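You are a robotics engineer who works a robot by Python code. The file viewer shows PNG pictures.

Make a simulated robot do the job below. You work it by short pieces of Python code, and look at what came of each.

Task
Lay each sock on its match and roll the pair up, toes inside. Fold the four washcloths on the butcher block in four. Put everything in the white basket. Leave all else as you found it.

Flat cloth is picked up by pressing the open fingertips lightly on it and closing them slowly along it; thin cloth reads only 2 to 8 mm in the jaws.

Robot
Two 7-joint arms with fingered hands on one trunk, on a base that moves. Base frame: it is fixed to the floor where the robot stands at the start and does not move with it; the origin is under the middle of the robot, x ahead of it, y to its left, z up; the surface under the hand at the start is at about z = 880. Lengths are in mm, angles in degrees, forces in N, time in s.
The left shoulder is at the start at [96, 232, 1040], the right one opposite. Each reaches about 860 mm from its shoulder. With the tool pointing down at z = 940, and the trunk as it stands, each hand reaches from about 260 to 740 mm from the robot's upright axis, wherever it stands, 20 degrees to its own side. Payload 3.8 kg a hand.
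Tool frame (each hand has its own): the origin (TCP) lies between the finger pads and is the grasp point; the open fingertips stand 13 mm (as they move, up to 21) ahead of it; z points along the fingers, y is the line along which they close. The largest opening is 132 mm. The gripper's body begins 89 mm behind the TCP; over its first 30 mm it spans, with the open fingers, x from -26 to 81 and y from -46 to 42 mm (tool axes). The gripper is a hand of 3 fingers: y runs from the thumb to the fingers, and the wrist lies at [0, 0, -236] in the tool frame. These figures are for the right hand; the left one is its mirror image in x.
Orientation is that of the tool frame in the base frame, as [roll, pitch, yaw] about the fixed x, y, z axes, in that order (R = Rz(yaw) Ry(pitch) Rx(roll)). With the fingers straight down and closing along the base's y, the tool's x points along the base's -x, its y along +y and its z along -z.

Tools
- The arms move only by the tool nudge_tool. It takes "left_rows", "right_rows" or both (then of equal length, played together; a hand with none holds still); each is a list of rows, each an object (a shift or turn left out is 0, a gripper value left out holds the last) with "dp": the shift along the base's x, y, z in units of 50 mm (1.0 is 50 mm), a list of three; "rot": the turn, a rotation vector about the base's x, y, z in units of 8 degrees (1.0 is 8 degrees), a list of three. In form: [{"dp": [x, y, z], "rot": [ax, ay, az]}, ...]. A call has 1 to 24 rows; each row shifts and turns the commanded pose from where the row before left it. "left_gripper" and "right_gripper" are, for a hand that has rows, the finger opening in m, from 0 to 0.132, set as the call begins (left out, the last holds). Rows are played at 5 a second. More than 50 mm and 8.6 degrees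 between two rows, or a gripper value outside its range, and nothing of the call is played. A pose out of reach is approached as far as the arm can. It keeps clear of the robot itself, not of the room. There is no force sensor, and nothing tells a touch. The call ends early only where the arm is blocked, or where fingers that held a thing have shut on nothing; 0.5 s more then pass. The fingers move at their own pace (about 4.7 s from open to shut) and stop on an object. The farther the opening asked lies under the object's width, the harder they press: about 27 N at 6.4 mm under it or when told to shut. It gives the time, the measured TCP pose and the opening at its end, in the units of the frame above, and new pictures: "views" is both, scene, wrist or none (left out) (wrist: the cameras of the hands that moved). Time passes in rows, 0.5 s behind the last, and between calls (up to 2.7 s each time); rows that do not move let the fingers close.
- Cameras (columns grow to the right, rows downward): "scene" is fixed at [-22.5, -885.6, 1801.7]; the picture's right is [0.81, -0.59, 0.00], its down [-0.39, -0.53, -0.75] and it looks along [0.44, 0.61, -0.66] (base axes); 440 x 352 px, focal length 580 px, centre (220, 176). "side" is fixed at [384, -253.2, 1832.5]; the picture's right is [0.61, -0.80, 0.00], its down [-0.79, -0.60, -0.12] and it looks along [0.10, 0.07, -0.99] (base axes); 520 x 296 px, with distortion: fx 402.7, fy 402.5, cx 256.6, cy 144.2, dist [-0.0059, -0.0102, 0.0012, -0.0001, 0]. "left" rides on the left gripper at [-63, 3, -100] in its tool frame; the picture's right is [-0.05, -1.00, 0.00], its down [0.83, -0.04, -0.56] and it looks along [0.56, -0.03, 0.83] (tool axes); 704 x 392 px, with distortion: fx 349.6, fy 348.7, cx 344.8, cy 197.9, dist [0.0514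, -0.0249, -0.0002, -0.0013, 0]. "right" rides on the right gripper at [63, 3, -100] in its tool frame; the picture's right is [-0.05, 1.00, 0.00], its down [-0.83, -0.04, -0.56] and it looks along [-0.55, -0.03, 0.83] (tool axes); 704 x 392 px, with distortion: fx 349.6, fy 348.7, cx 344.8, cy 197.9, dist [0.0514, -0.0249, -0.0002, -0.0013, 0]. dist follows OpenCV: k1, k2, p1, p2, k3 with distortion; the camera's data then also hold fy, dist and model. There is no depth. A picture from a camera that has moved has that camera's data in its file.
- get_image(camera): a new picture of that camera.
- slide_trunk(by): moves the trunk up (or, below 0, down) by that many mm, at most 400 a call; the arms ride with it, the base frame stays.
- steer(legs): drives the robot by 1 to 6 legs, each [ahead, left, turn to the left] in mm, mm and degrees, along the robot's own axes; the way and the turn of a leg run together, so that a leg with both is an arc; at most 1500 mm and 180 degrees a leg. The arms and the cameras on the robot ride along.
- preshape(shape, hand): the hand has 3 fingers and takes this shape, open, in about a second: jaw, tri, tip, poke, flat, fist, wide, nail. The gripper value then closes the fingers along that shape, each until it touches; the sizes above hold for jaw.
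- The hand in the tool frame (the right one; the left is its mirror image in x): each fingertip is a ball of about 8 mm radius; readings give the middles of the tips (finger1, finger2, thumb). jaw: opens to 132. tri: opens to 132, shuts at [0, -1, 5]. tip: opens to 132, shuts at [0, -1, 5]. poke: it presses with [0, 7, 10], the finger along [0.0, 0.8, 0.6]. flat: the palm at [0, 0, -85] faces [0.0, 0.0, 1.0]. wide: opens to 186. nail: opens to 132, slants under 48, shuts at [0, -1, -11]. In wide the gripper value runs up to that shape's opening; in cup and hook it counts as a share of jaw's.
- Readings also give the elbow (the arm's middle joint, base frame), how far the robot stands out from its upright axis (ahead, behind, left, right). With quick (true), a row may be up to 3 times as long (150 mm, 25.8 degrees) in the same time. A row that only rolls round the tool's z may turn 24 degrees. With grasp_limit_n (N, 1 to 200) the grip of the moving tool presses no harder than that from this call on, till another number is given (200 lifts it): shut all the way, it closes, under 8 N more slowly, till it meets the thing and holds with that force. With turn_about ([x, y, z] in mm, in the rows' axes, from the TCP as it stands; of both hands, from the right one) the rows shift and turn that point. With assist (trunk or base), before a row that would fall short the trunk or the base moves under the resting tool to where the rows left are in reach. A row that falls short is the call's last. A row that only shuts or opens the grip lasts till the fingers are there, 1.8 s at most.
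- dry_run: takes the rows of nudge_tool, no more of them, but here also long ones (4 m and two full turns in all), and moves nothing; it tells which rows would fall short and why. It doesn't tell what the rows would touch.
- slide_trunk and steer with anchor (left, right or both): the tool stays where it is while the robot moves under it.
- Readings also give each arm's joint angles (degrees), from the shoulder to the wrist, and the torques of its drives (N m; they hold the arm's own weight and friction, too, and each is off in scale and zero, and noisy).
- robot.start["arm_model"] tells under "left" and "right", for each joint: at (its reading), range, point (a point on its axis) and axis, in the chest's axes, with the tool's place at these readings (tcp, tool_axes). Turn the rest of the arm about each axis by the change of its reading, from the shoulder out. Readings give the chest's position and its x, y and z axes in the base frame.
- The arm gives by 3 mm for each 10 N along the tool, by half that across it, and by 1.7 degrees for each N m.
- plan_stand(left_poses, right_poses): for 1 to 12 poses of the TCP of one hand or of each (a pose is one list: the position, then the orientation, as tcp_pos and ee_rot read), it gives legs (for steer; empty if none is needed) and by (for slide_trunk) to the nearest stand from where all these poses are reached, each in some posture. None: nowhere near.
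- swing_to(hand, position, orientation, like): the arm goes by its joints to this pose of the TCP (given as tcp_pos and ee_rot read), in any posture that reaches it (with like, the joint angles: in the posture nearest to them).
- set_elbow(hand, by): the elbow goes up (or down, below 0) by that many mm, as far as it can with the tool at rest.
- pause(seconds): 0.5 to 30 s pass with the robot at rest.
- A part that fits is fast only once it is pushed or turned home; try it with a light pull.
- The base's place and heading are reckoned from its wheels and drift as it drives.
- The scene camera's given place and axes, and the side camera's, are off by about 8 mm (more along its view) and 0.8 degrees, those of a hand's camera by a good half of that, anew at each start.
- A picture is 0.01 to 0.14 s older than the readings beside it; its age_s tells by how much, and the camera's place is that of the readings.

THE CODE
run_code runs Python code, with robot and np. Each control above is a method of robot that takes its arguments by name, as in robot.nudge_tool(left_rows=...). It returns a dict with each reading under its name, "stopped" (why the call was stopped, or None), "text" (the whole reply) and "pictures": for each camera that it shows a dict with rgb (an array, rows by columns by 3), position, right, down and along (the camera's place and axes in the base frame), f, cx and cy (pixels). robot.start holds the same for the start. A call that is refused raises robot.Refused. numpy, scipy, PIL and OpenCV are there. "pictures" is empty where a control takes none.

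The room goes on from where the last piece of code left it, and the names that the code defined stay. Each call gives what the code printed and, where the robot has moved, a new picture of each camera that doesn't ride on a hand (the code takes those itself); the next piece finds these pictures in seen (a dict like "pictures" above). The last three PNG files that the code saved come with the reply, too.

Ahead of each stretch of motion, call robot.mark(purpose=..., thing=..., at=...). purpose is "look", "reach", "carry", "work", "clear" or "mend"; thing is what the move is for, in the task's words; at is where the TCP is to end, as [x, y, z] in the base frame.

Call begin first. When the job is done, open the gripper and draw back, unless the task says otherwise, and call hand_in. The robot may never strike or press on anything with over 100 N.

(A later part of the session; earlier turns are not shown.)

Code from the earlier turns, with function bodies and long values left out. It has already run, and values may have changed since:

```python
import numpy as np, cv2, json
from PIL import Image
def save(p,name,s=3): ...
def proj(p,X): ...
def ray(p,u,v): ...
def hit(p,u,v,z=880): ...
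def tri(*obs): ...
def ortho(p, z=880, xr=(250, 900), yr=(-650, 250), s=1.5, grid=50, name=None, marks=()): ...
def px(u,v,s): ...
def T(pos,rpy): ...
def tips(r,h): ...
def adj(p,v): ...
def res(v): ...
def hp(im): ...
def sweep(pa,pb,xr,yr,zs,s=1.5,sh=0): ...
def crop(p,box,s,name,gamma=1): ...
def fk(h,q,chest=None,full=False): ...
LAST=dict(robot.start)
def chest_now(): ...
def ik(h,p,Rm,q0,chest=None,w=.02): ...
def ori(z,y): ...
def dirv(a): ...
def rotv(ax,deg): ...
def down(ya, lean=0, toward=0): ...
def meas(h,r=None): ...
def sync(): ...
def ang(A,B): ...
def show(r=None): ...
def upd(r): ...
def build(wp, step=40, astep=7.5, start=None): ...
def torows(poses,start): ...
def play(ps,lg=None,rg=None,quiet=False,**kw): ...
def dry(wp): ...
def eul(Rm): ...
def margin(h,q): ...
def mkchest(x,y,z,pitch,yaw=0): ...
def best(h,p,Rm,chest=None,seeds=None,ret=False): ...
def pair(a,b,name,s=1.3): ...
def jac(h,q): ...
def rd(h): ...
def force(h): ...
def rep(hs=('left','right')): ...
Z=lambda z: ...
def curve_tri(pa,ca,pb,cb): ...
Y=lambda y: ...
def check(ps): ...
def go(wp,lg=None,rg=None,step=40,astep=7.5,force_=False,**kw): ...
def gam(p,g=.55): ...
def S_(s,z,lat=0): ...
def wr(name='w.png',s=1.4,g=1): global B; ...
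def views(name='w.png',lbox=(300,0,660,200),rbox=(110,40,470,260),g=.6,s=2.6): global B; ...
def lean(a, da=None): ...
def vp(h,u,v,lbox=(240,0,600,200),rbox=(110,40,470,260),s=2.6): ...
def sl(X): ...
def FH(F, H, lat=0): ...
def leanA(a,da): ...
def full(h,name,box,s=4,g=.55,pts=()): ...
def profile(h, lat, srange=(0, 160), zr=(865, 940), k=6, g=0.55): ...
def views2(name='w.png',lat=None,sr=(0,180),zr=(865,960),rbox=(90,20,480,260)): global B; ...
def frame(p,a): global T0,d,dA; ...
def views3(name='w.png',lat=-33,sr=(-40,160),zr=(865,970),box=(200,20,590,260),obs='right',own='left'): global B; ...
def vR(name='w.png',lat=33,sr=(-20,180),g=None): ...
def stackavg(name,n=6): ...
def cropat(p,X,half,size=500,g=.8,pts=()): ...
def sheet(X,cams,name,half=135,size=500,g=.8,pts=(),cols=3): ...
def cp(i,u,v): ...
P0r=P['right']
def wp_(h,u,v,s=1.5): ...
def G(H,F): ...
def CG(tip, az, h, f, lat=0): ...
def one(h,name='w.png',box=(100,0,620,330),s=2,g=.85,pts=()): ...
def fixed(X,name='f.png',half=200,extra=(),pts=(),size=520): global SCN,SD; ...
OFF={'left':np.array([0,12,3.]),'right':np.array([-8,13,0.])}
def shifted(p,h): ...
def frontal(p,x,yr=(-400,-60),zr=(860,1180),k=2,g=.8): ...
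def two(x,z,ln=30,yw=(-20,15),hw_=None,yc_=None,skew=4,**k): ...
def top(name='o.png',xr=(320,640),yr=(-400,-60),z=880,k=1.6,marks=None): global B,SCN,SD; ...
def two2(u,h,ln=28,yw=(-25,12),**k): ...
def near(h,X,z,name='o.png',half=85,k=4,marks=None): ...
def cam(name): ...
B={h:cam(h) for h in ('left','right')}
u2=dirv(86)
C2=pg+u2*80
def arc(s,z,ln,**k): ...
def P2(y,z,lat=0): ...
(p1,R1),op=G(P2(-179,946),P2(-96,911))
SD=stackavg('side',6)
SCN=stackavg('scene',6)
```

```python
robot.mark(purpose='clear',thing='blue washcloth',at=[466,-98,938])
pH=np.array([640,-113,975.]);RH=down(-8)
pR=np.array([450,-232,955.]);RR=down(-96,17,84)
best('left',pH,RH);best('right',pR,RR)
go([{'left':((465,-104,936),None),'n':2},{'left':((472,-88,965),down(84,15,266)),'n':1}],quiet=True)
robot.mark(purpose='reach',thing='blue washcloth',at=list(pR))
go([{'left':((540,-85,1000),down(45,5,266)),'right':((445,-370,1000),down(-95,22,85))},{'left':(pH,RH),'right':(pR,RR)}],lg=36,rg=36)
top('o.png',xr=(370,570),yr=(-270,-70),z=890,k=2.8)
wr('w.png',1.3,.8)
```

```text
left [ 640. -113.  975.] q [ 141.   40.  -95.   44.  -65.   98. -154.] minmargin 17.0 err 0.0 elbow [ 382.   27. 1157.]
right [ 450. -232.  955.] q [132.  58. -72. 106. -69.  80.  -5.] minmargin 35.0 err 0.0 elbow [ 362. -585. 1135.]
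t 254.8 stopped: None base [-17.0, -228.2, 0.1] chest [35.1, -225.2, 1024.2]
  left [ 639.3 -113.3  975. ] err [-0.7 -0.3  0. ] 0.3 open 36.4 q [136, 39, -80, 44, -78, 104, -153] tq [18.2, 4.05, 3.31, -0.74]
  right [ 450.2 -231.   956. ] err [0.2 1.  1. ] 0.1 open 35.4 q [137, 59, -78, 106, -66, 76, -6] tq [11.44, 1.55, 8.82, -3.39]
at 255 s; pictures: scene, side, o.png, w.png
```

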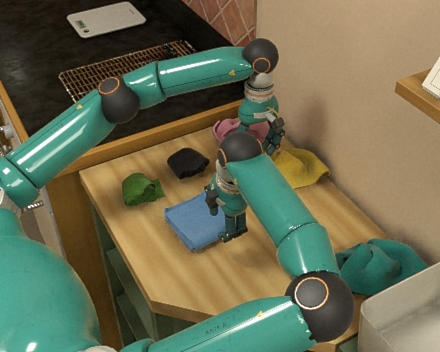

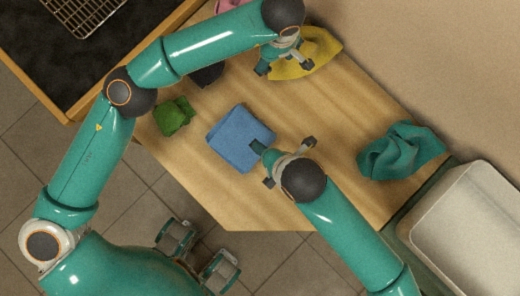

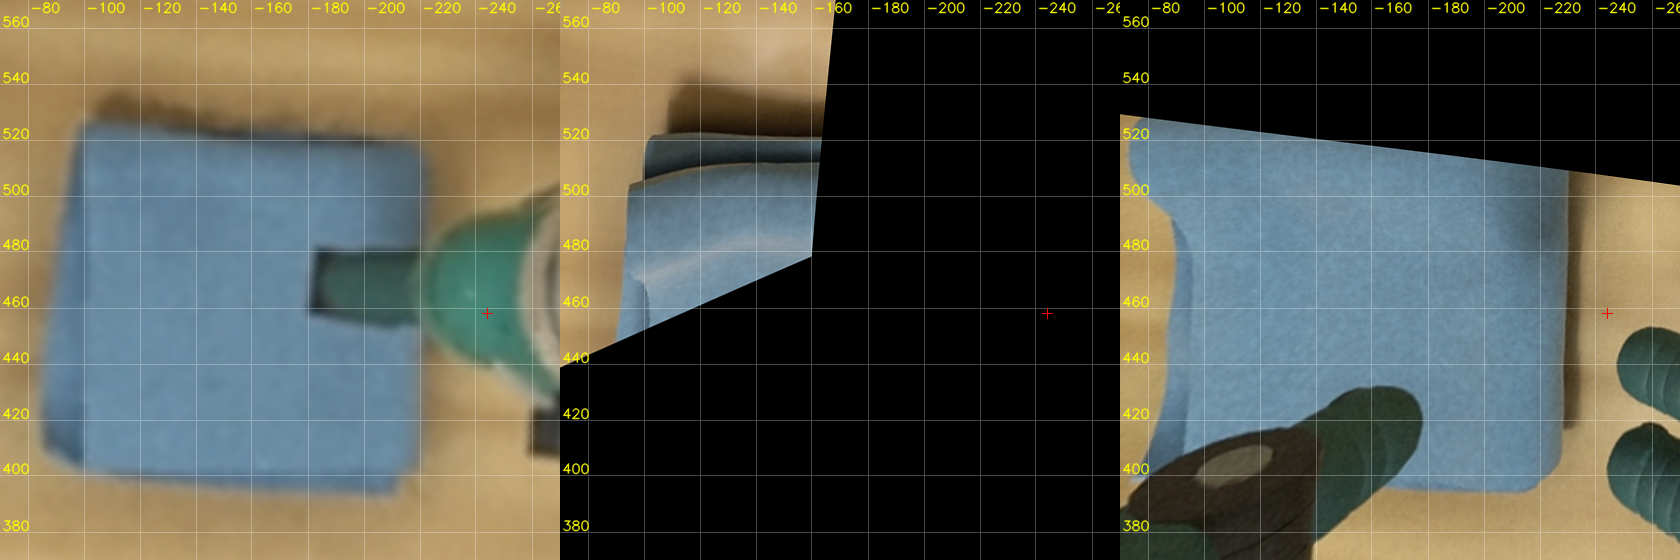

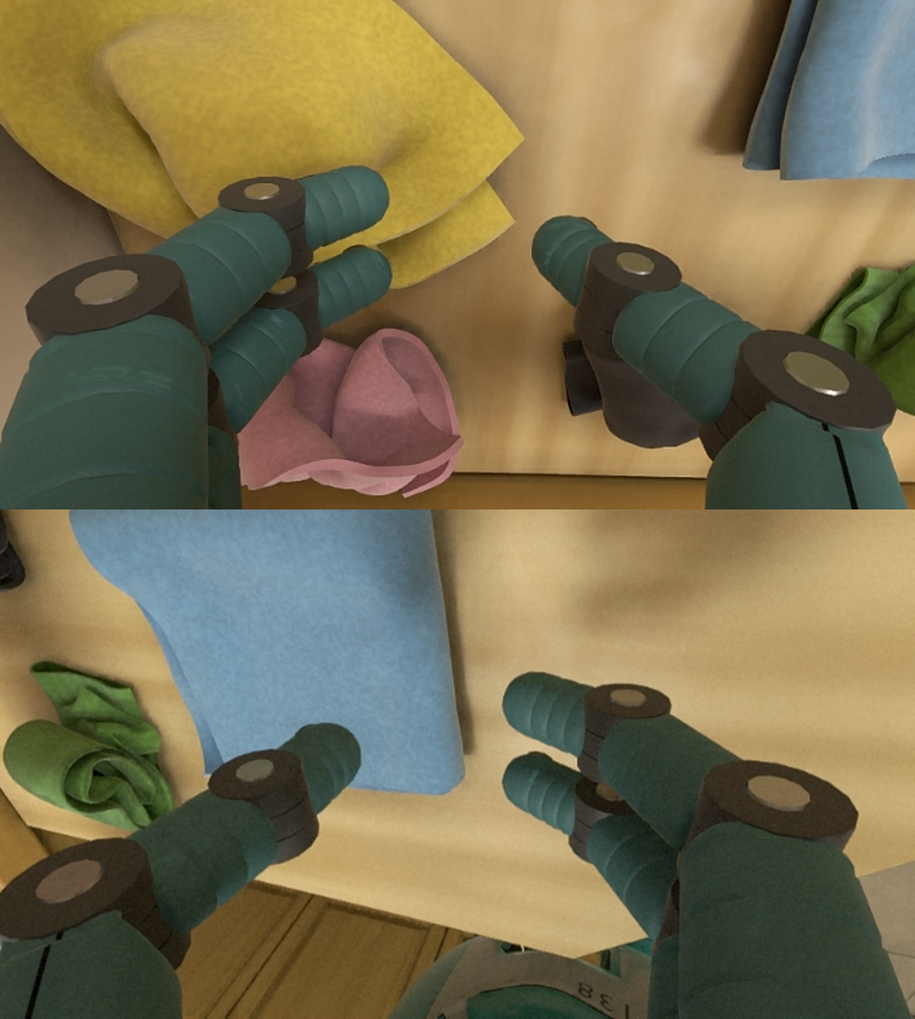

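```python
(pg,Rg),op=CG((452,-216),268,(-38,895),(12,884));print(pg,op)
robot.mark(purpose='reach',thing='blue washcloth',at=list(pg))
go([{'right':(pg+Z(18),Rg),'n':1},{'right':(pg,Rg),'n':2}],quiet=True)
print(tips(LAST,'right').round(1))
go([{'right':(pg+Z(1.5),Rg),'n':8}],rg=0,grasp_limit_n=25)
print(np.round(LAST['right_fingertips'],1),tips(LAST,'right').round(1))
one('right','w.png',(100,0,620,330),2,.8)
fixed((455,-200,900),half=130,size=600)
```

```text
[ 452.3858655  -204.9502578   893.68003832] 35.19570294468082
[[ 463.6 -228.7  884.5]
 [ 439.2 -227.8  883.8]
 [ 452.1 -176.6  896.7]]
t 259.6 stopped: None base [-17.0, -228.2, 0.1] chest [34.7, -225.1, 1025.5]
  left [ 639.2 -113.3  975.3] err [-0.8 -0.3  0.3] 0.1 open 36.4 q [136, 39, -80, 44, -78, 104, -152] tq [17.93, 3.92, 3.44, -0.91]
  right [ 452.5 -204.5  896.7] err [0.1 0.5 1.5] 0.2 open 4.4 q [134, 50, -83, 103, -71, 75, -7] tq [11.6, 2.04, 7.98, -2.1]
[[ 12.1   2.6   5.3]
 [-11.5   3.4   4.3]
 [  0.4 -17.5   4.1]] [[ 464.5 -206.3  891. ]
 [ 440.9 -206.5  891.8]
 [ 453.5 -186.6  896.4]]
at 260 s; pictures: scene, side, w.png, f.png
```

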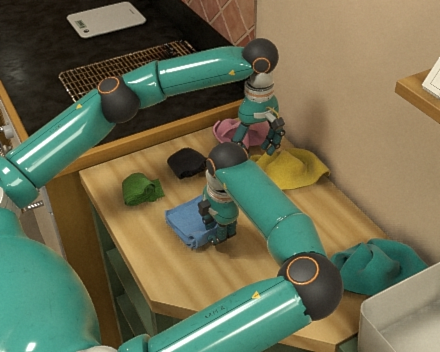

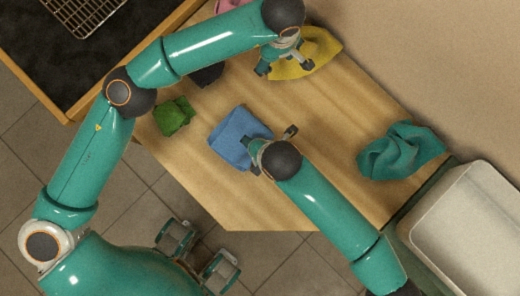

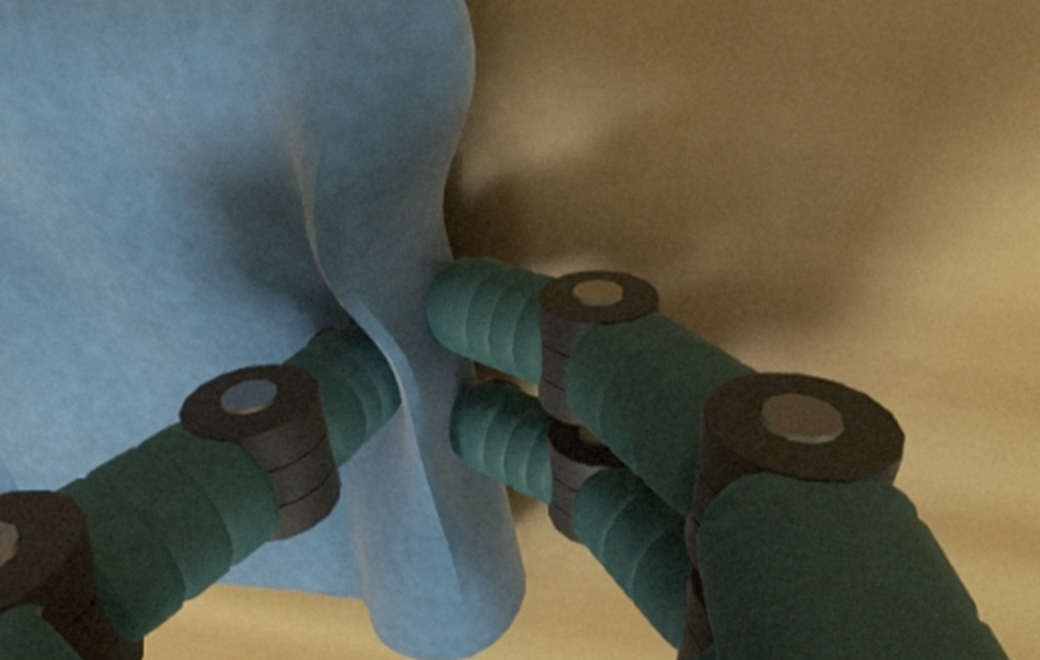

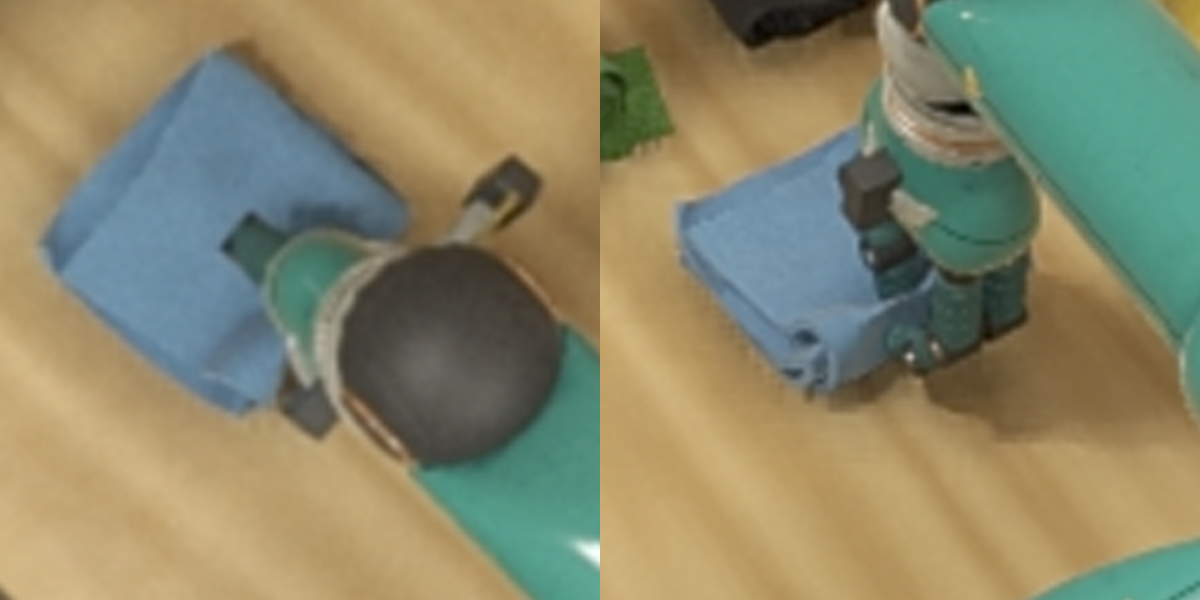

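```python
for p,R_ in [((470,-280,1050),down(-94,0,0)),((520,-430,1120),down(-96,25,-80)),((560,-600,1130),down(-97,50,-90)),((590,-780,1070),down(-97,50,-97)),((590,-800,980),down(-97,45,-97)),((595,-770,905),down(-97,40,-97))]:
    best('right',p,R_,seeds=[[130,60,-80,90,-65,85,-10]])
Image.fromarray(np.hstack([cv2.resize(gam(SD,.8)['rgb'][100:,330:],None,fx=4,fy=4,interpolation=cv2.INTER_CUBIC)[:780],cv2.resize(gam(SCN,.8)['rgb'][:,260:],None,fx=2.22,fy=2.22,interpolation=cv2.INTER_CUBIC)[:780]])).save('a.png')
```

```text
right [ 470. -280. 1050.] q [152.  53. -85.  86. -58. 100. -18.] minmargin 15.0 err 0.0 elbow [ 337. -539. 1219.]
right [ 520. -430. 1120.] q [ 166.   53. -108.   74.  -68.  114.  -41.] minmargin 1.0 err 0.0 elbow [ 296. -537. 1268.]
right [ 560. -600. 1130.] q [ 166.   57. -126.   71.  -90.  115.  -61.] minmargin 0.0 err 0.0 elbow [ 298. -561. 1257.]
right [ 590. -780. 1070.] q [ 148.   68. -117.   53. -108.  106.  -83.] minmargin 9.0 err 0.0 elbow [ 317. -625. 1184.]
right [ 590. -800.  980.] q [ 139.   73. -113.   59. -106.   99.  -77.] minmargin 16.0 err 0.0 elbow [ 312. -655. 1147.]
right [ 595. -770.  905.] q [ 132.   73. -110.   64. -102.   95.  -69.] minmargin 20.0 err 0.0 elbow [ 319. -659. 1123.]
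at 260 s; pictures: a.png
```

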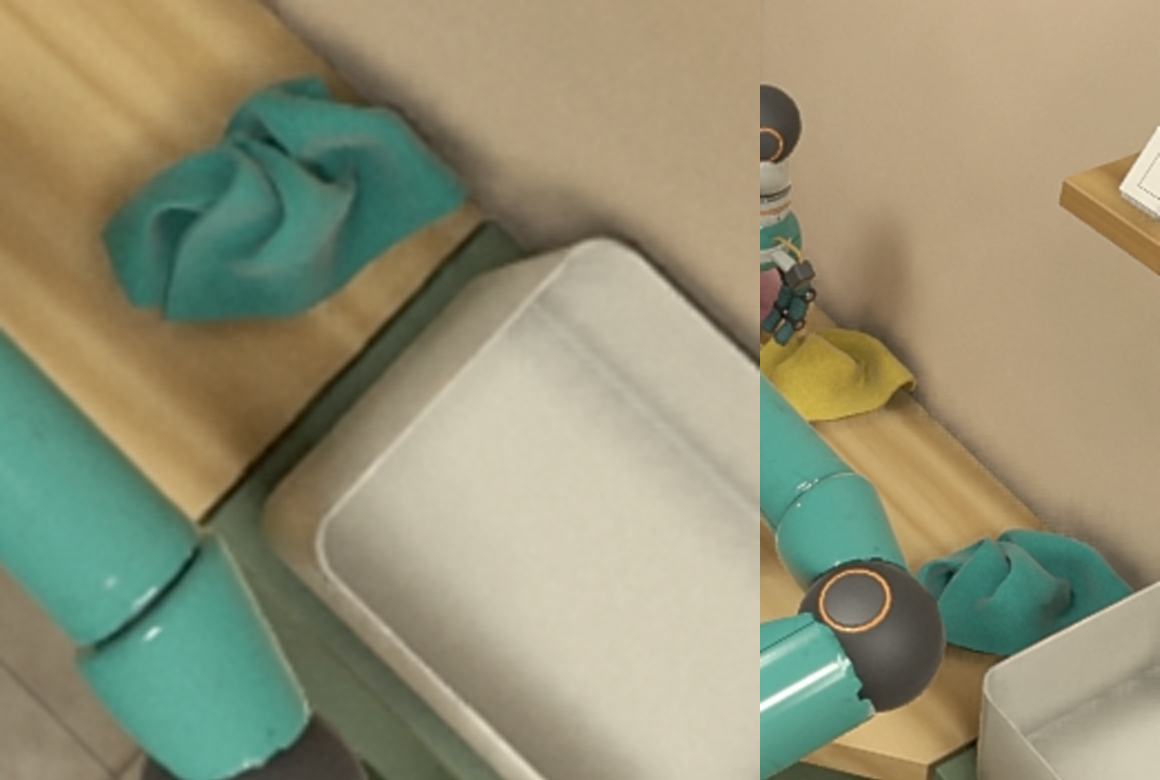

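```python
def DL(az,ln): return down(az,ln,az)
for p,R_ in [((520,-430,1105),DL(-68,30)),((565,-600,1120),DL(-60,48)),((590,-740,1090),DL(-80,48)),((590,-800,1020),DL(-97,45))]:
    best('right',p,R_,seeds=[[130,60,-80,90,-65,85,-10]])
robot.mark(purpose='carry',thing='blue washcloth',at=[520,-430,1105])
go([{'right':((453,-200,925),DL(-92,-10)),'n':2},{'right':((462,-225,1000),DL(-88,0))},{'right':((490,-320,1075),DL(-78,15))},{'right':((520,-430,1105),DL(-68,30))}],step=35)
print(np.round(LAST['right_fingertips'],1))
one('right','w.png',(0,0,704,392),1.6,.8)
fixed((530,-450,1050),half=170,size=600)
```

```text
right [ 520. -430. 1105.] q [ 164.   57. -104.   85.  -75.  112.  -61.] minmargin 3.0 err 0.0 elbow [ 297. -555. 1261.]
right [ 565. -600. 1120.] q [ 158.   76. -101.   95. -106.  110.  -84.] minmargin 5.0 err 0.0 elbow [ 269. -653. 1215.]
right [ 590. -740. 1090.] q [ 152.   77. -108.   73. -112.  106.  -87.] minmargin 9.0 err 0.0 elbow [ 281. -661. 1191.]
right [ 590. -800. 1020.] q [ 143.   72. -113.   55. -106.  102.  -81.] minmargin 13.0 err 0.0 elbow [ 313. -646. 1162.]
t 262.8 stopped: None base [-17.0, -228.2, 0.1] chest [34.8, -224.9, 1025.4]
  left [ 639.4 -113.1  975.1] err [-0.6 -0.1  0.1] 0.1 open 36.4 q [136, 39, -80, 44, -78, 104, -152] tq [17.83, 3.76, 3.56, -0.98]
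  right [ 519.7 -429.3 1106.9] err [-0.3  0.7  1.9] 0.3 open 4.8 q [161, 57, -98, 84, -78, 115, -61] tq [11.36, 0.16, 7.08, -4.33]
[[ 12.1   2.6   5.3]
 [-12.8   4.7   6.3]
 [  0.1 -15.5   3. ]]
at 265 s; pictures: scene, side, w.png, f.png
```

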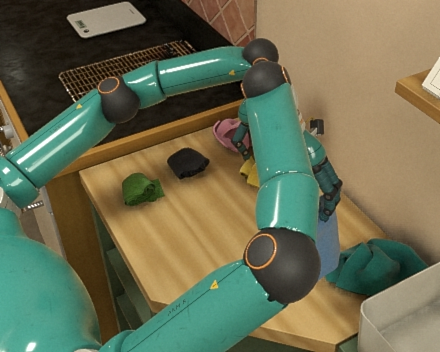

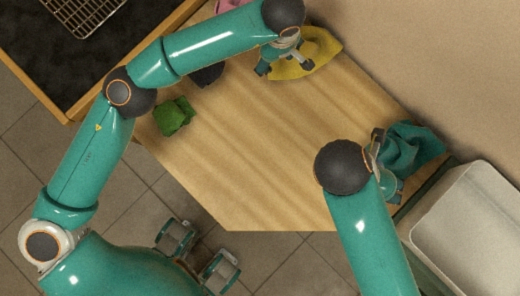

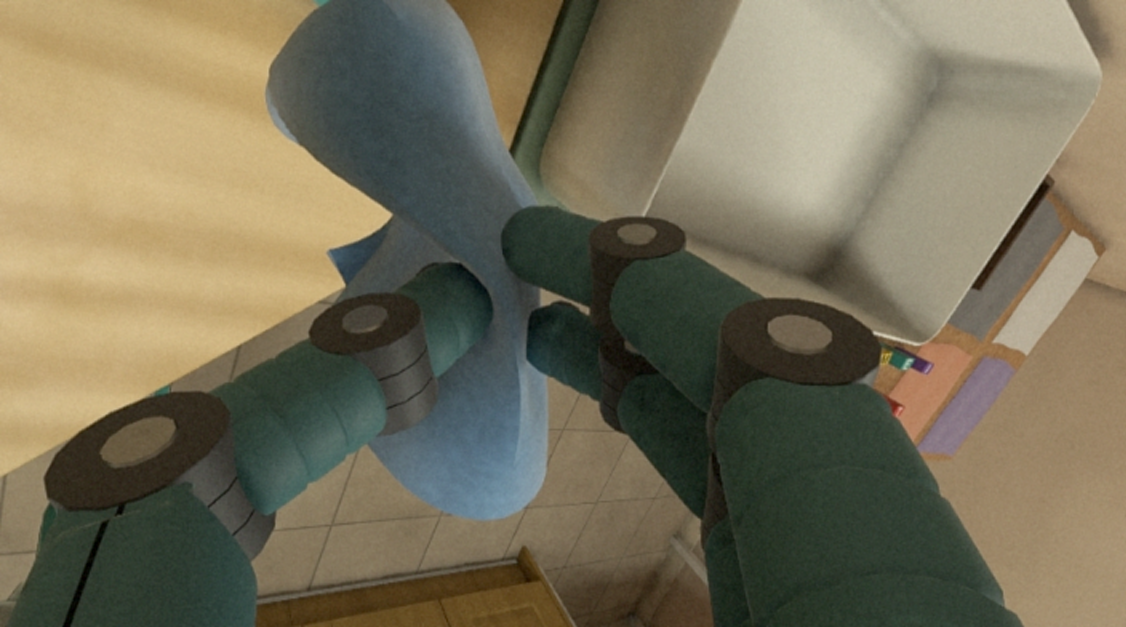

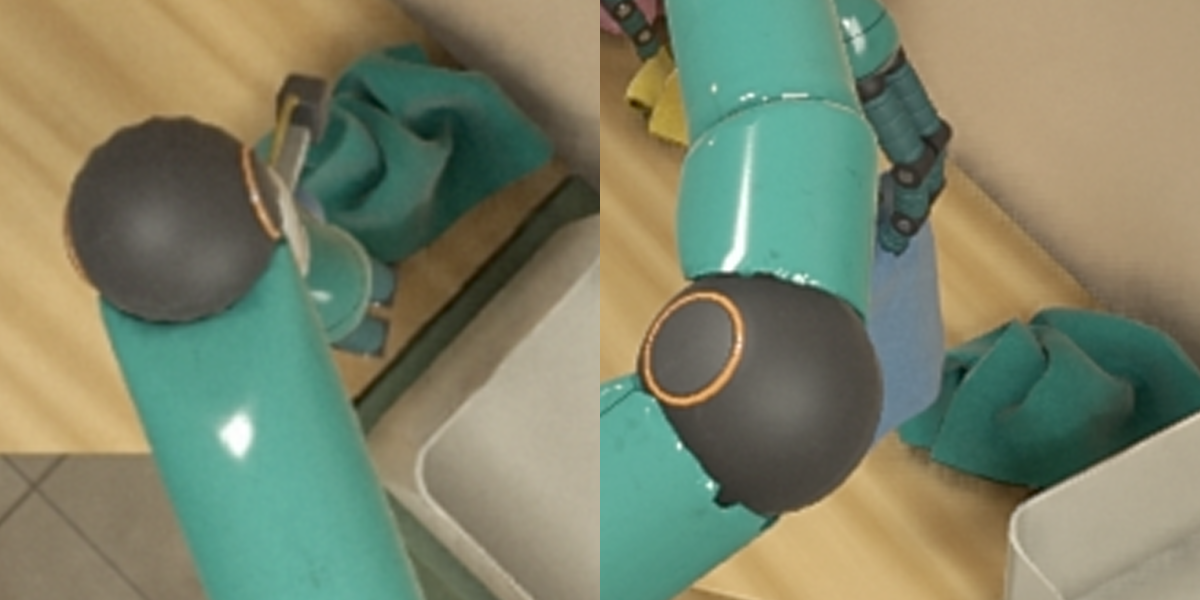

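```python
p=B['right']
for (u,v,z) in [(1103,72,1004),(935,346,1004),(935,72,880),(822,278,880),(650,210,1004),(738,2,1004)]:
    print(np.round(hit(p,u/1.6,v/1.6,z)))
def hity(t,y):
    a=hit(*t,800);b=hit(*t,1100);k=(y-a[1])/(b[1]-a[1]);return a+k*(b-a)
print(hity(cp(1,940,397),-440).round(),hity(cp(1,878,440),-455).round())
```

```text
[ 678. -947. 1004.]
[ 441. -947. 1004.]
[ 664. -959.  880.]
[ 453. -945.  880.]
[ 521. -552. 1004.]
[ 610. -560. 1004.]
[ 596. -440.  907.] [ 524. -455.  935.]
at 265 s; pictures: none, as the robot has not moved
```

```python
tp=meas('right')[0]-OFF['right'];sp=dirv(22)
pts=[tp+sp*s-Z(d) for s in (-63,0,63) for d in (0,50,100,150)]
SCN=stackavg('scene',6)
sheet((530,-450,1030),[SCN,B['right']],'a.png',half=150,size=800,pts=pts,cols=2)
```

```text
at 265 s; pictures: a.png
```

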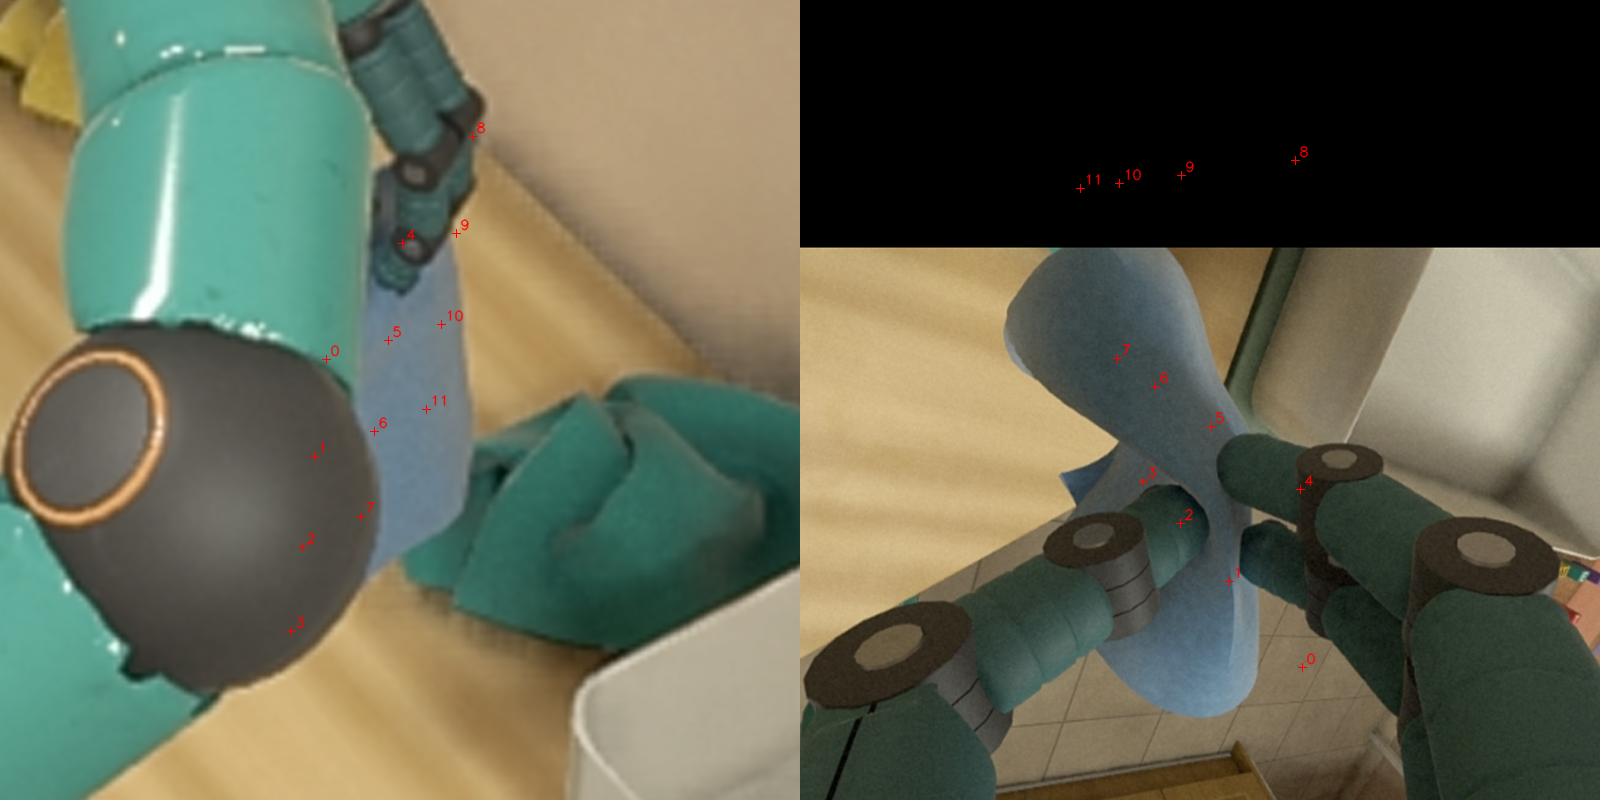

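```python
robot.mark(purpose='carry',thing='blue washcloth',at=[580,-795,1030])
go([{'right':((548,-520,1124),DL(-60,40))},{'right':((570,-610,1124),DL(-60,47))},{'right':((584,-730,1095),DL(-78,47))},{'right':((580,-795,1030),DL(-97,44))}],step=35)
one('right','w.png',(0,0,704,392),1.6,.8)
fixed((590,-780,980),half=190,size=600)
```

```text
t 268.4 stopped: None base [-17.1, -228.2, 0.1] chest [34.9, -225.1, 1025.0]
  left [ 639.3 -113.2  975.3] err [-0.7 -0.2  0.3] 0.1 open 36.4 q [136, 39, -80, 44, -78, 104, -152] tq [17.83, 3.39, 3.4, -0.82]
  right [ 580.  -794.5 1031.4] err [0.  0.5 1.4] 0.2 open 4.4 q [145, 74, -113, 58, -106, 104, -81] tq [11.13, -1.02, 6.55, -3.68]
at 270 s; pictures: scene, side, w.png, f.png
```

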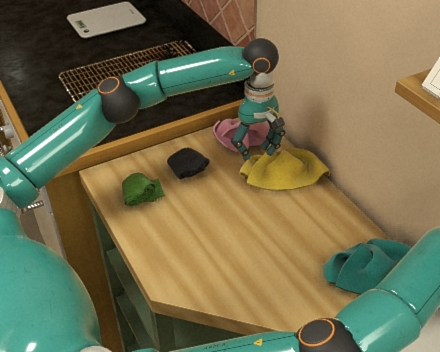

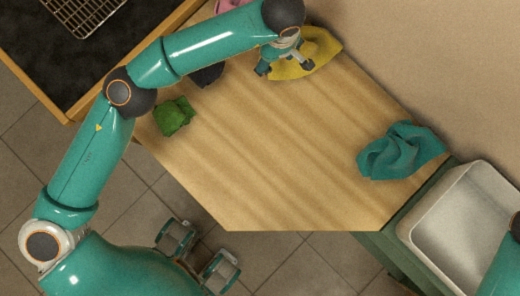

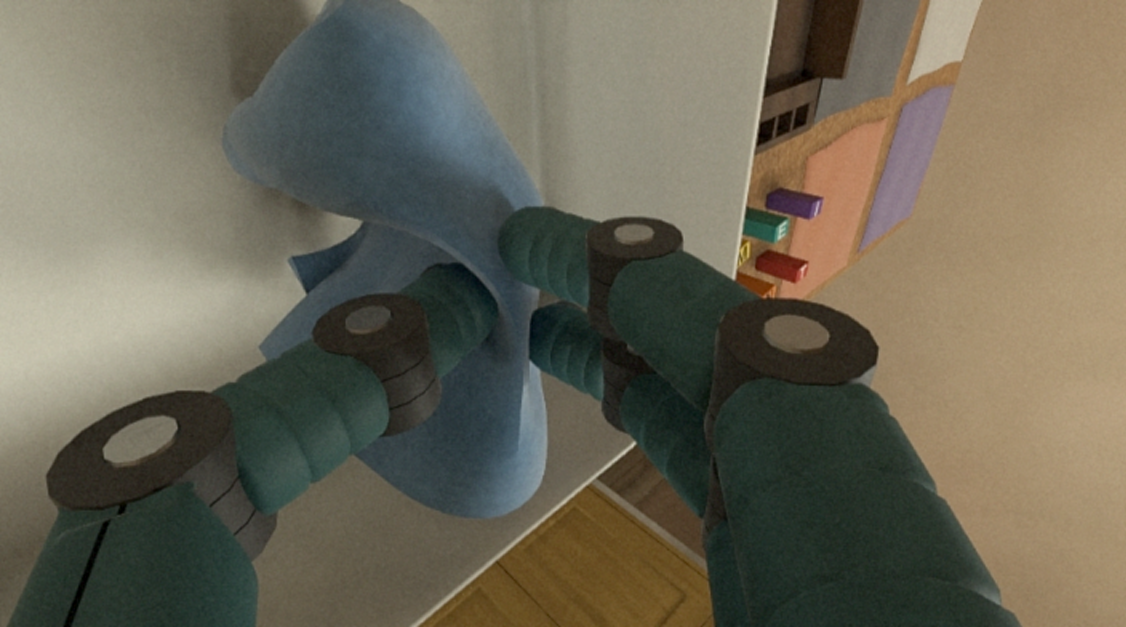

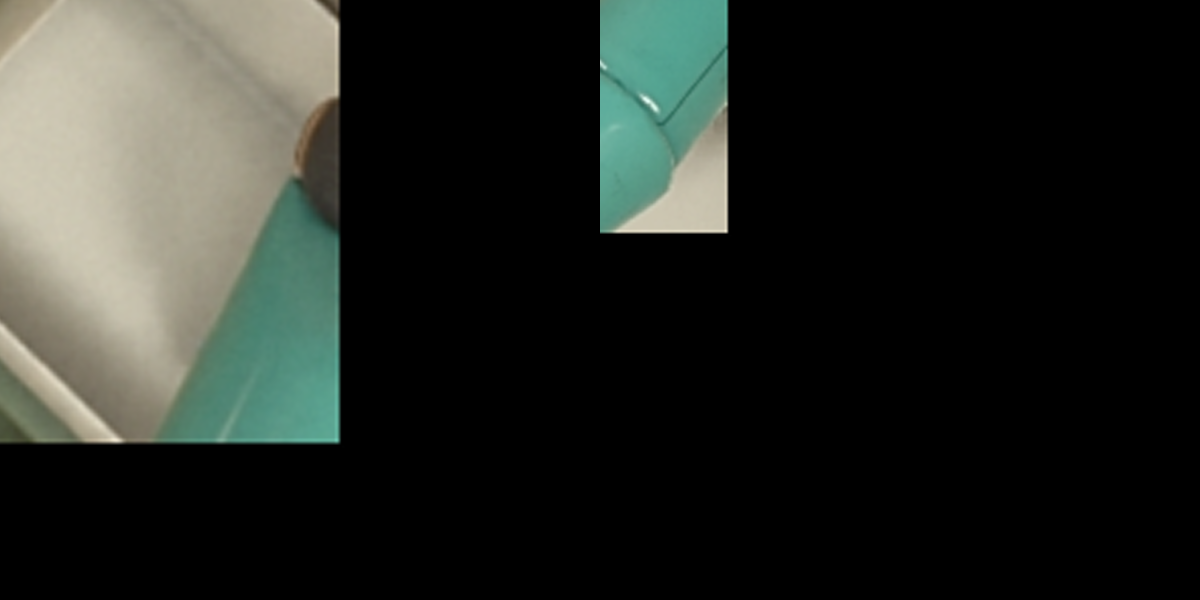

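```python
def ray(p,u,v):
    d=hit(p,u,v,p['position'][2]-100)-p['position'];return d/np.linalg.norm(d)
def plane(p,a,b,s=1):
    n=np.cross(ray(p,a[0]/s,a[1]/s),ray(p,b[0]/s,b[1]/s));n/=np.linalg.norm(n);return n,n@p['position']
def line2(P1,P2,ax,vals):
    for x in vals:
        e=np.zeros(3);e[ax]=1
        print(np.linalg.solve(np.array([P1[0],P2[0],e]),[P1[1],P2[1],x]).round())
pA=p;pB=B['right']
print('far rim');line2(plane(pA,(1096,103),(948,325),1.6),plane(pB,(775,2),(738,275),1.6),0,(480,650))
print('far floor');line2(plane(pA,(925,95),(835,255),1.6),plane(pB,(537,2),(543,190),1.6),0,(480,650))
print('near rim',hit(pB,630/1.6,445/1.6,1004).round(),hit(pB,415/1.6,625/1.6,1004).round())
print('cloth corners',[hit(pB,290/1.6,260/1.6,z).round() for z in (900,930)],[hit(pB,262/1.6,350/1.6,z).round() for z in (920,950)])
print(pB['position'])
```

```text
far rim
Traceback (most recent call last):
  File "code109", line 3, in ray
    d=hit(p,u,v,p['position'][2]-100)-p['position'];return d/np.linalg.norm(d)
      ~~~^^^^^^^^^^^^^^^^^^^^^^^^^^^^
  File "code2", line 21, in hit
    r=ray(p,u,v); o=np.asarray(p['position']); return o+r*(z-o[2])/r[2]
  File "code109", line 3, in ray
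    d=hit(p,u,v,p['position'][2]-100)-p['position'];return d/np.linalg.norm(d)
      ~~~^^^^^^^^^^^^^^^^^^^^^^^^^^^^
  File "code2", line 21, in hit
    r=ray(p,u,v); o=np.asarray(p['position']); return o+r*(z-o[2])/r[2]
RecursionError: maximum recursion depth exceeded
at 270 s; pictures: none, as the robot has not moved
```

```python
def ray(p,u,v):
    K=np.array([[p['f'],0,p['cx']],[0,p.get('fy',p['f']),p['cy']],[0,0,1.]])
    d=np.array(p['dist'],float) if p.get('dist') is not None else np.zeros(5)
    x,y=cv2.undistortPoints(np.array([[[u,v]]],float),K,d)[0,0]
    r=x*np.asarray(p['right'])+y*np.asarray(p['down'])+np.asarray(p['along']);return r/np.linalg.norm(r)
for q in (pB,SD,SCN):
    X=hit(q,50,40,880);print(proj(q,X))
print('far rim');line2(plane(pA,(1096,103),(948,325),1.6),plane(pB,(775,2),(738,275),1.6),0,(480,650))
print('far floor');line2(plane(pA,(925,95),(835,255),1.6),plane(pB,(537,2),(543,190),1.6),0,(480,650))
print('near rim',hit(pB,630/1.6,445/1.6,1004).round(),hit(pB,415/1.6,625/1.6,1004).round())
print('cloth corners',[hit(pB,290/1.6,260/1.6,z).round() for z in (900,930)],[hit(pB,262/1.6,350/1.6,z).round() for z in (920,950)])
print(pB['position'])
```

```text
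[50.08689181 40.0421905 ]
[49.96624231 39.99668855]
[49.99427747 40.03871874]
far rim
[ 480. -891. 1023.]
[ 650. -895. 1027.]
far floor
[ 480. -900.  906.]
[ 650. -941.  891.]
near rim [ 455. -850. 1004.] [ 470. -745. 1004.]
cloth corners [array([ 548., -784.,  900.]), array([ 562., -777.,  930.])] [array([ 532., -757.,  920.]), array([ 551., -754.,  950.])]
[ 649.28539269 -737.83837618 1108.07487735]
at 270 s; pictures: none, as the robot has not moved
```

```python
robot.mark(purpose='carry',thing='blue washcloth',at=[564,-762,918])
go([{'right':((556,-852,1020),DL(-97,44)),'n':2},{'right':((554,-852,992),DL(-97,44)),'n':2},{'right':((557,-822,954),DL(-97,45)),'n':2},{'right':((561,-788,928),DL(-97,46)),'n':2},{'right':((564,-762,918),DL(-97,46)),'n':2}],step=35)
print(tips(LAST,'right').round())
one('right','w.png',(0,0,704,392),1.6,.8)
fixed((560,-780,900),half=190,size=600)
```

```text
t 272.0 stopped: None base [-17.0, -228.2, 0.1] chest [35.2, -225.2, 1024.4]
  left [ 639.4 -113.3  975.1] err [-0.6 -0.3  0.1] 0.2 open 36.4 q [136, 39, -80, 44, -78, 104, -152] tq [17.82, 4.08, 3.54, -0.72]
  right [ 564.2 -761.   919.1] err [0.2 1.  1.1] 0.4 open 4.4 q [137, 76, -115, 77, -105, 100, -61] tq [11.63, 0.15, 7.57, -3.58]
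[[ 576. -767.  917.]
 [ 551. -767.  918.]
 [ 565. -753.  906.]]
at 272 s; pictures: scene, side, w.png, f.png
```

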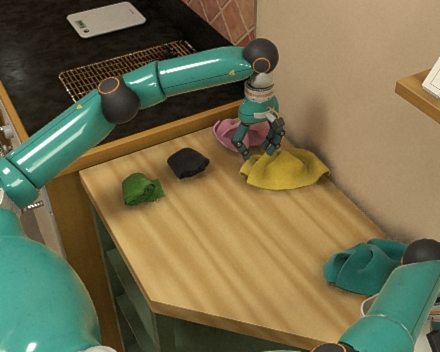

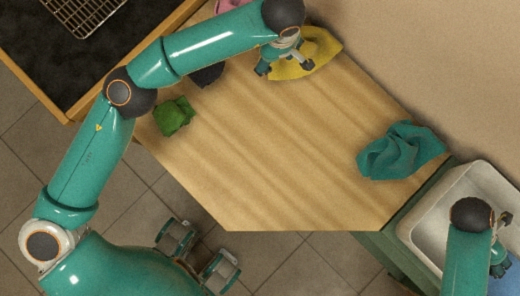

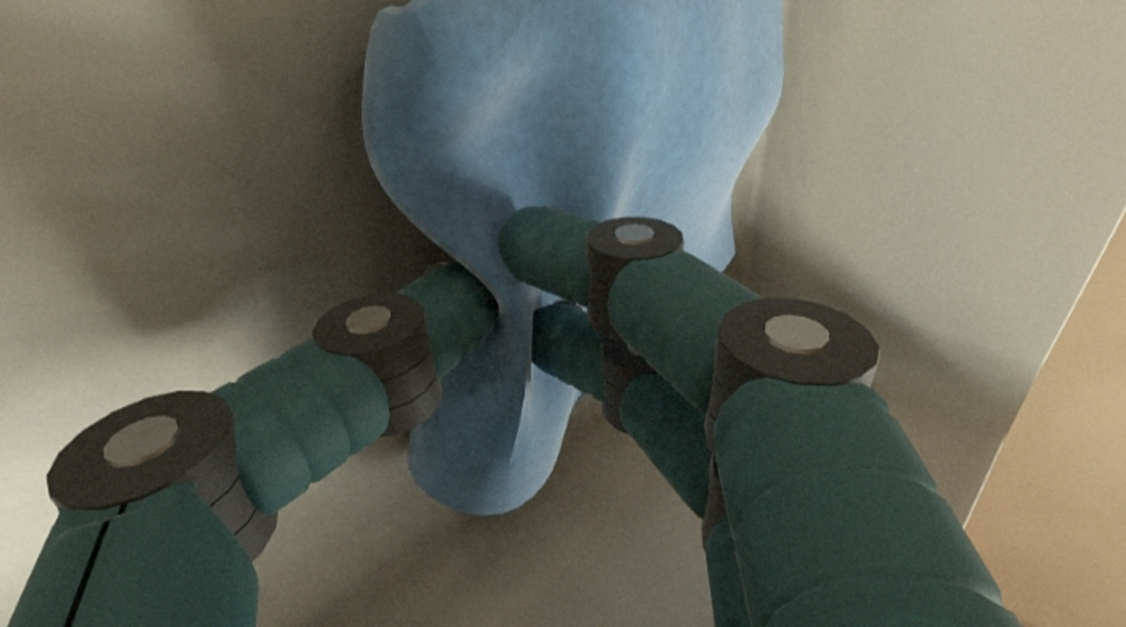

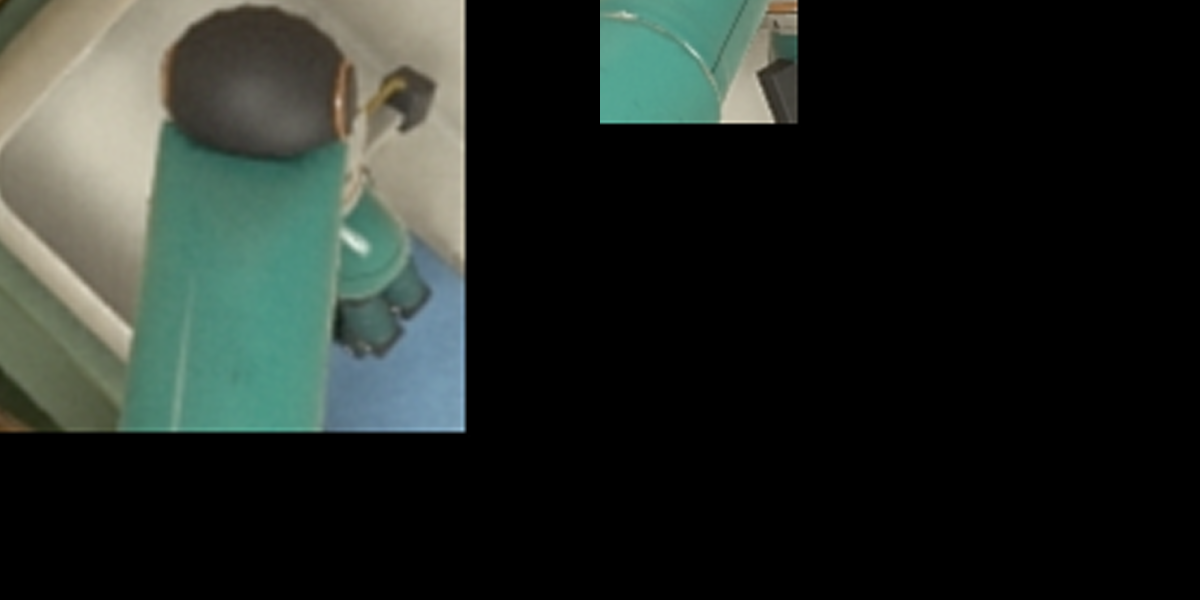

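```python
robot.mark(purpose='clear',thing='blue washcloth',at=[572,-715,1010])
go([{'right':((564,-762,916),None),'n':3},{'right':((564,-762,922),None),'n':4},{'right':((568,-728,940),DL(-97,44)),'n':2},{'right':((572,-715,1010),DL(-97,36))}],rg=36,grasp_limit_n=200)
one('right','w.png',(0,0,704,392),1.6,.8)
```

```text
t 275.4 stopped: None base [-17.0, -228.2, 0.1] chest [35.0, -225.1, 1025.0]
  left [ 639.3 -113.2  975. ] err [-0.7 -0.2  0. ] 0.2 open 36.4 q [136, 39, -80, 44, -78, 104, -152] tq [17.72, 4.07, 3.42, -0.56]
  right [ 571.8 -713.9 1011.4] err [-0.2  1.1  1.4] 0.3 open 36.4 q [146, 74, -110, 68, -97, 108, -70] tq [11.1, -0.97, 6.69, -2.91]
at 275 s; pictures: scene, side, w.png
```

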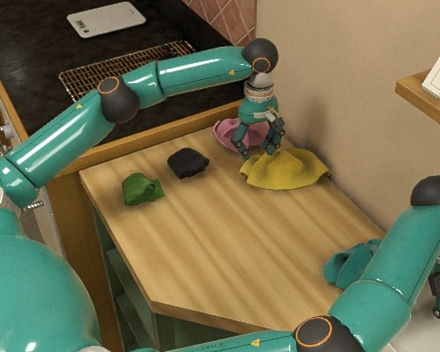

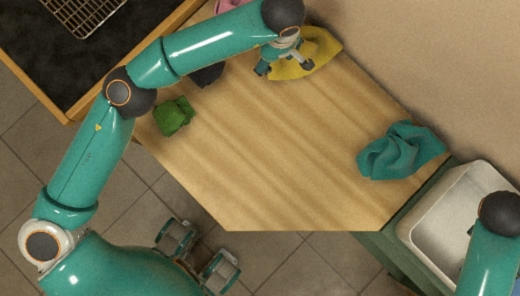

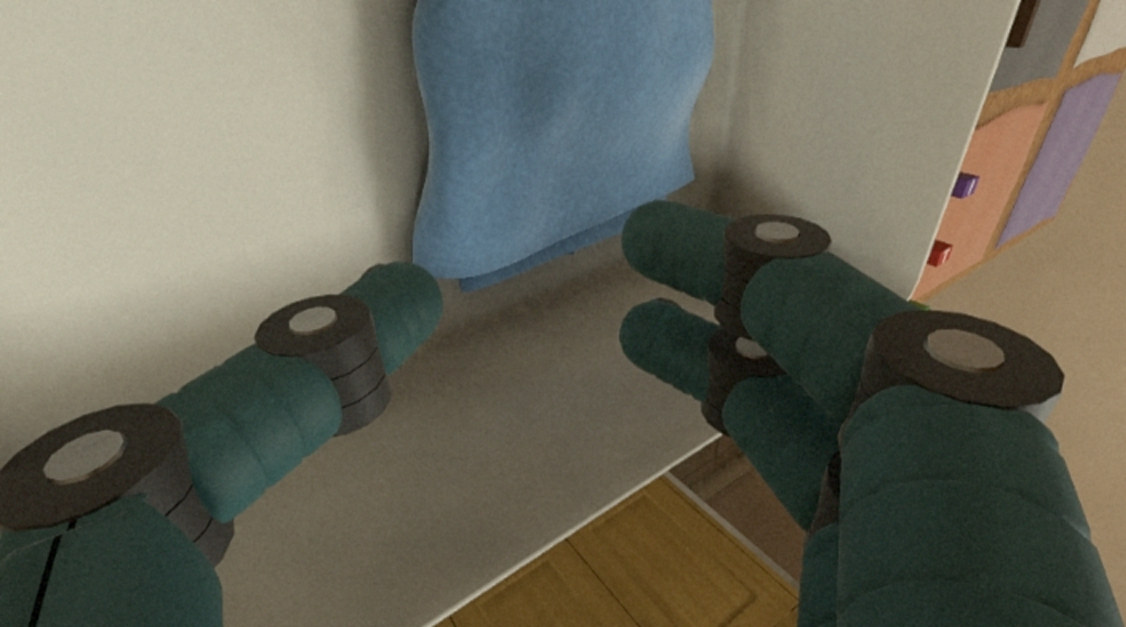

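```python
pBlue=B['right']
Image.fromarray(ortho(gam(pBlue,.8),895,(430,680),(-960,-680),3,grid=20)).save('a.png')
B['left']=cam('left');SD=stackavg('side',4);SCN=stackavg('scene',4)
full('left','b.png',(0,0,440,300),2.6,.8)
pl=B['left']
print([hit(pl,524/1.3,137/1.3,z).round() for z in (882,890,900)])
print([hit(pl,515/1.3,220/1.3,z).round() for z in (882,890,900)])
```

```text
[array([ 611., -108.,  882.]), array([ 612., -111.,  890.]), array([ 614., -114.,  900.])]
[array([615., -67., 882.]), array([616., -72., 890.]), array([617., -77., 900.])]
at 275 s; pictures: a.png, b.png
```

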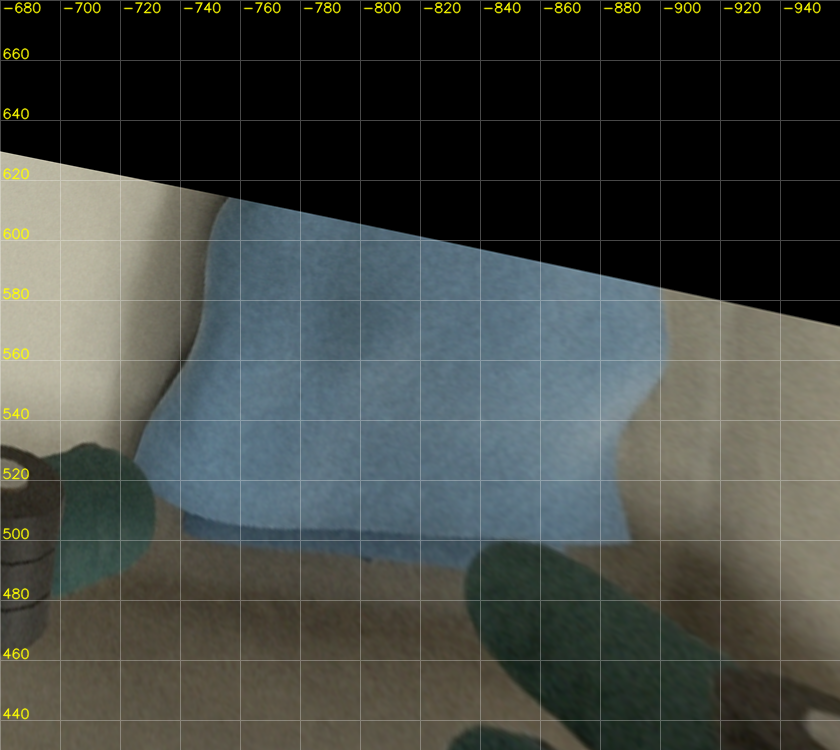

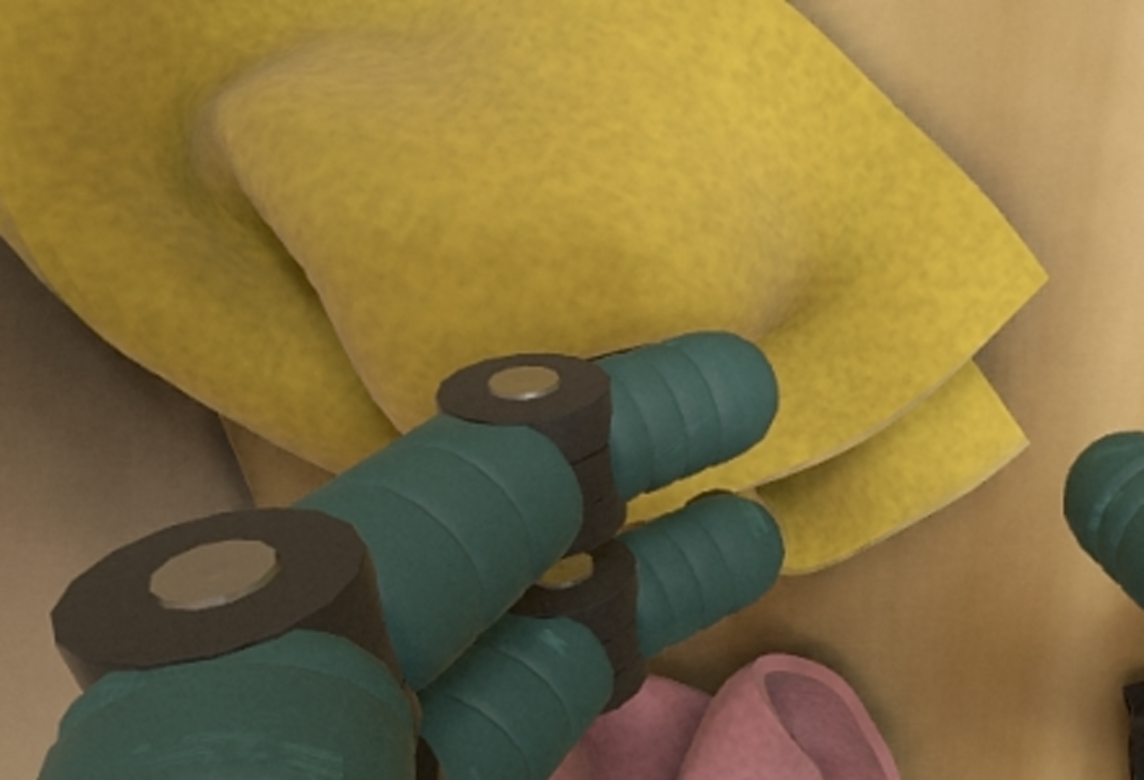

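```python
ims=[cam('right') for i in range(5)]
q=dict(ims[0]);q['rgb']=np.mean([np.asarray(i['rgb'],float) for i in ims],0).astype(np.uint8);B['right']=q;pBlue=q
full('right','a.png',(240,60,470,210),6,.6)
```

```text
at 275 s; pictures: a.png
```

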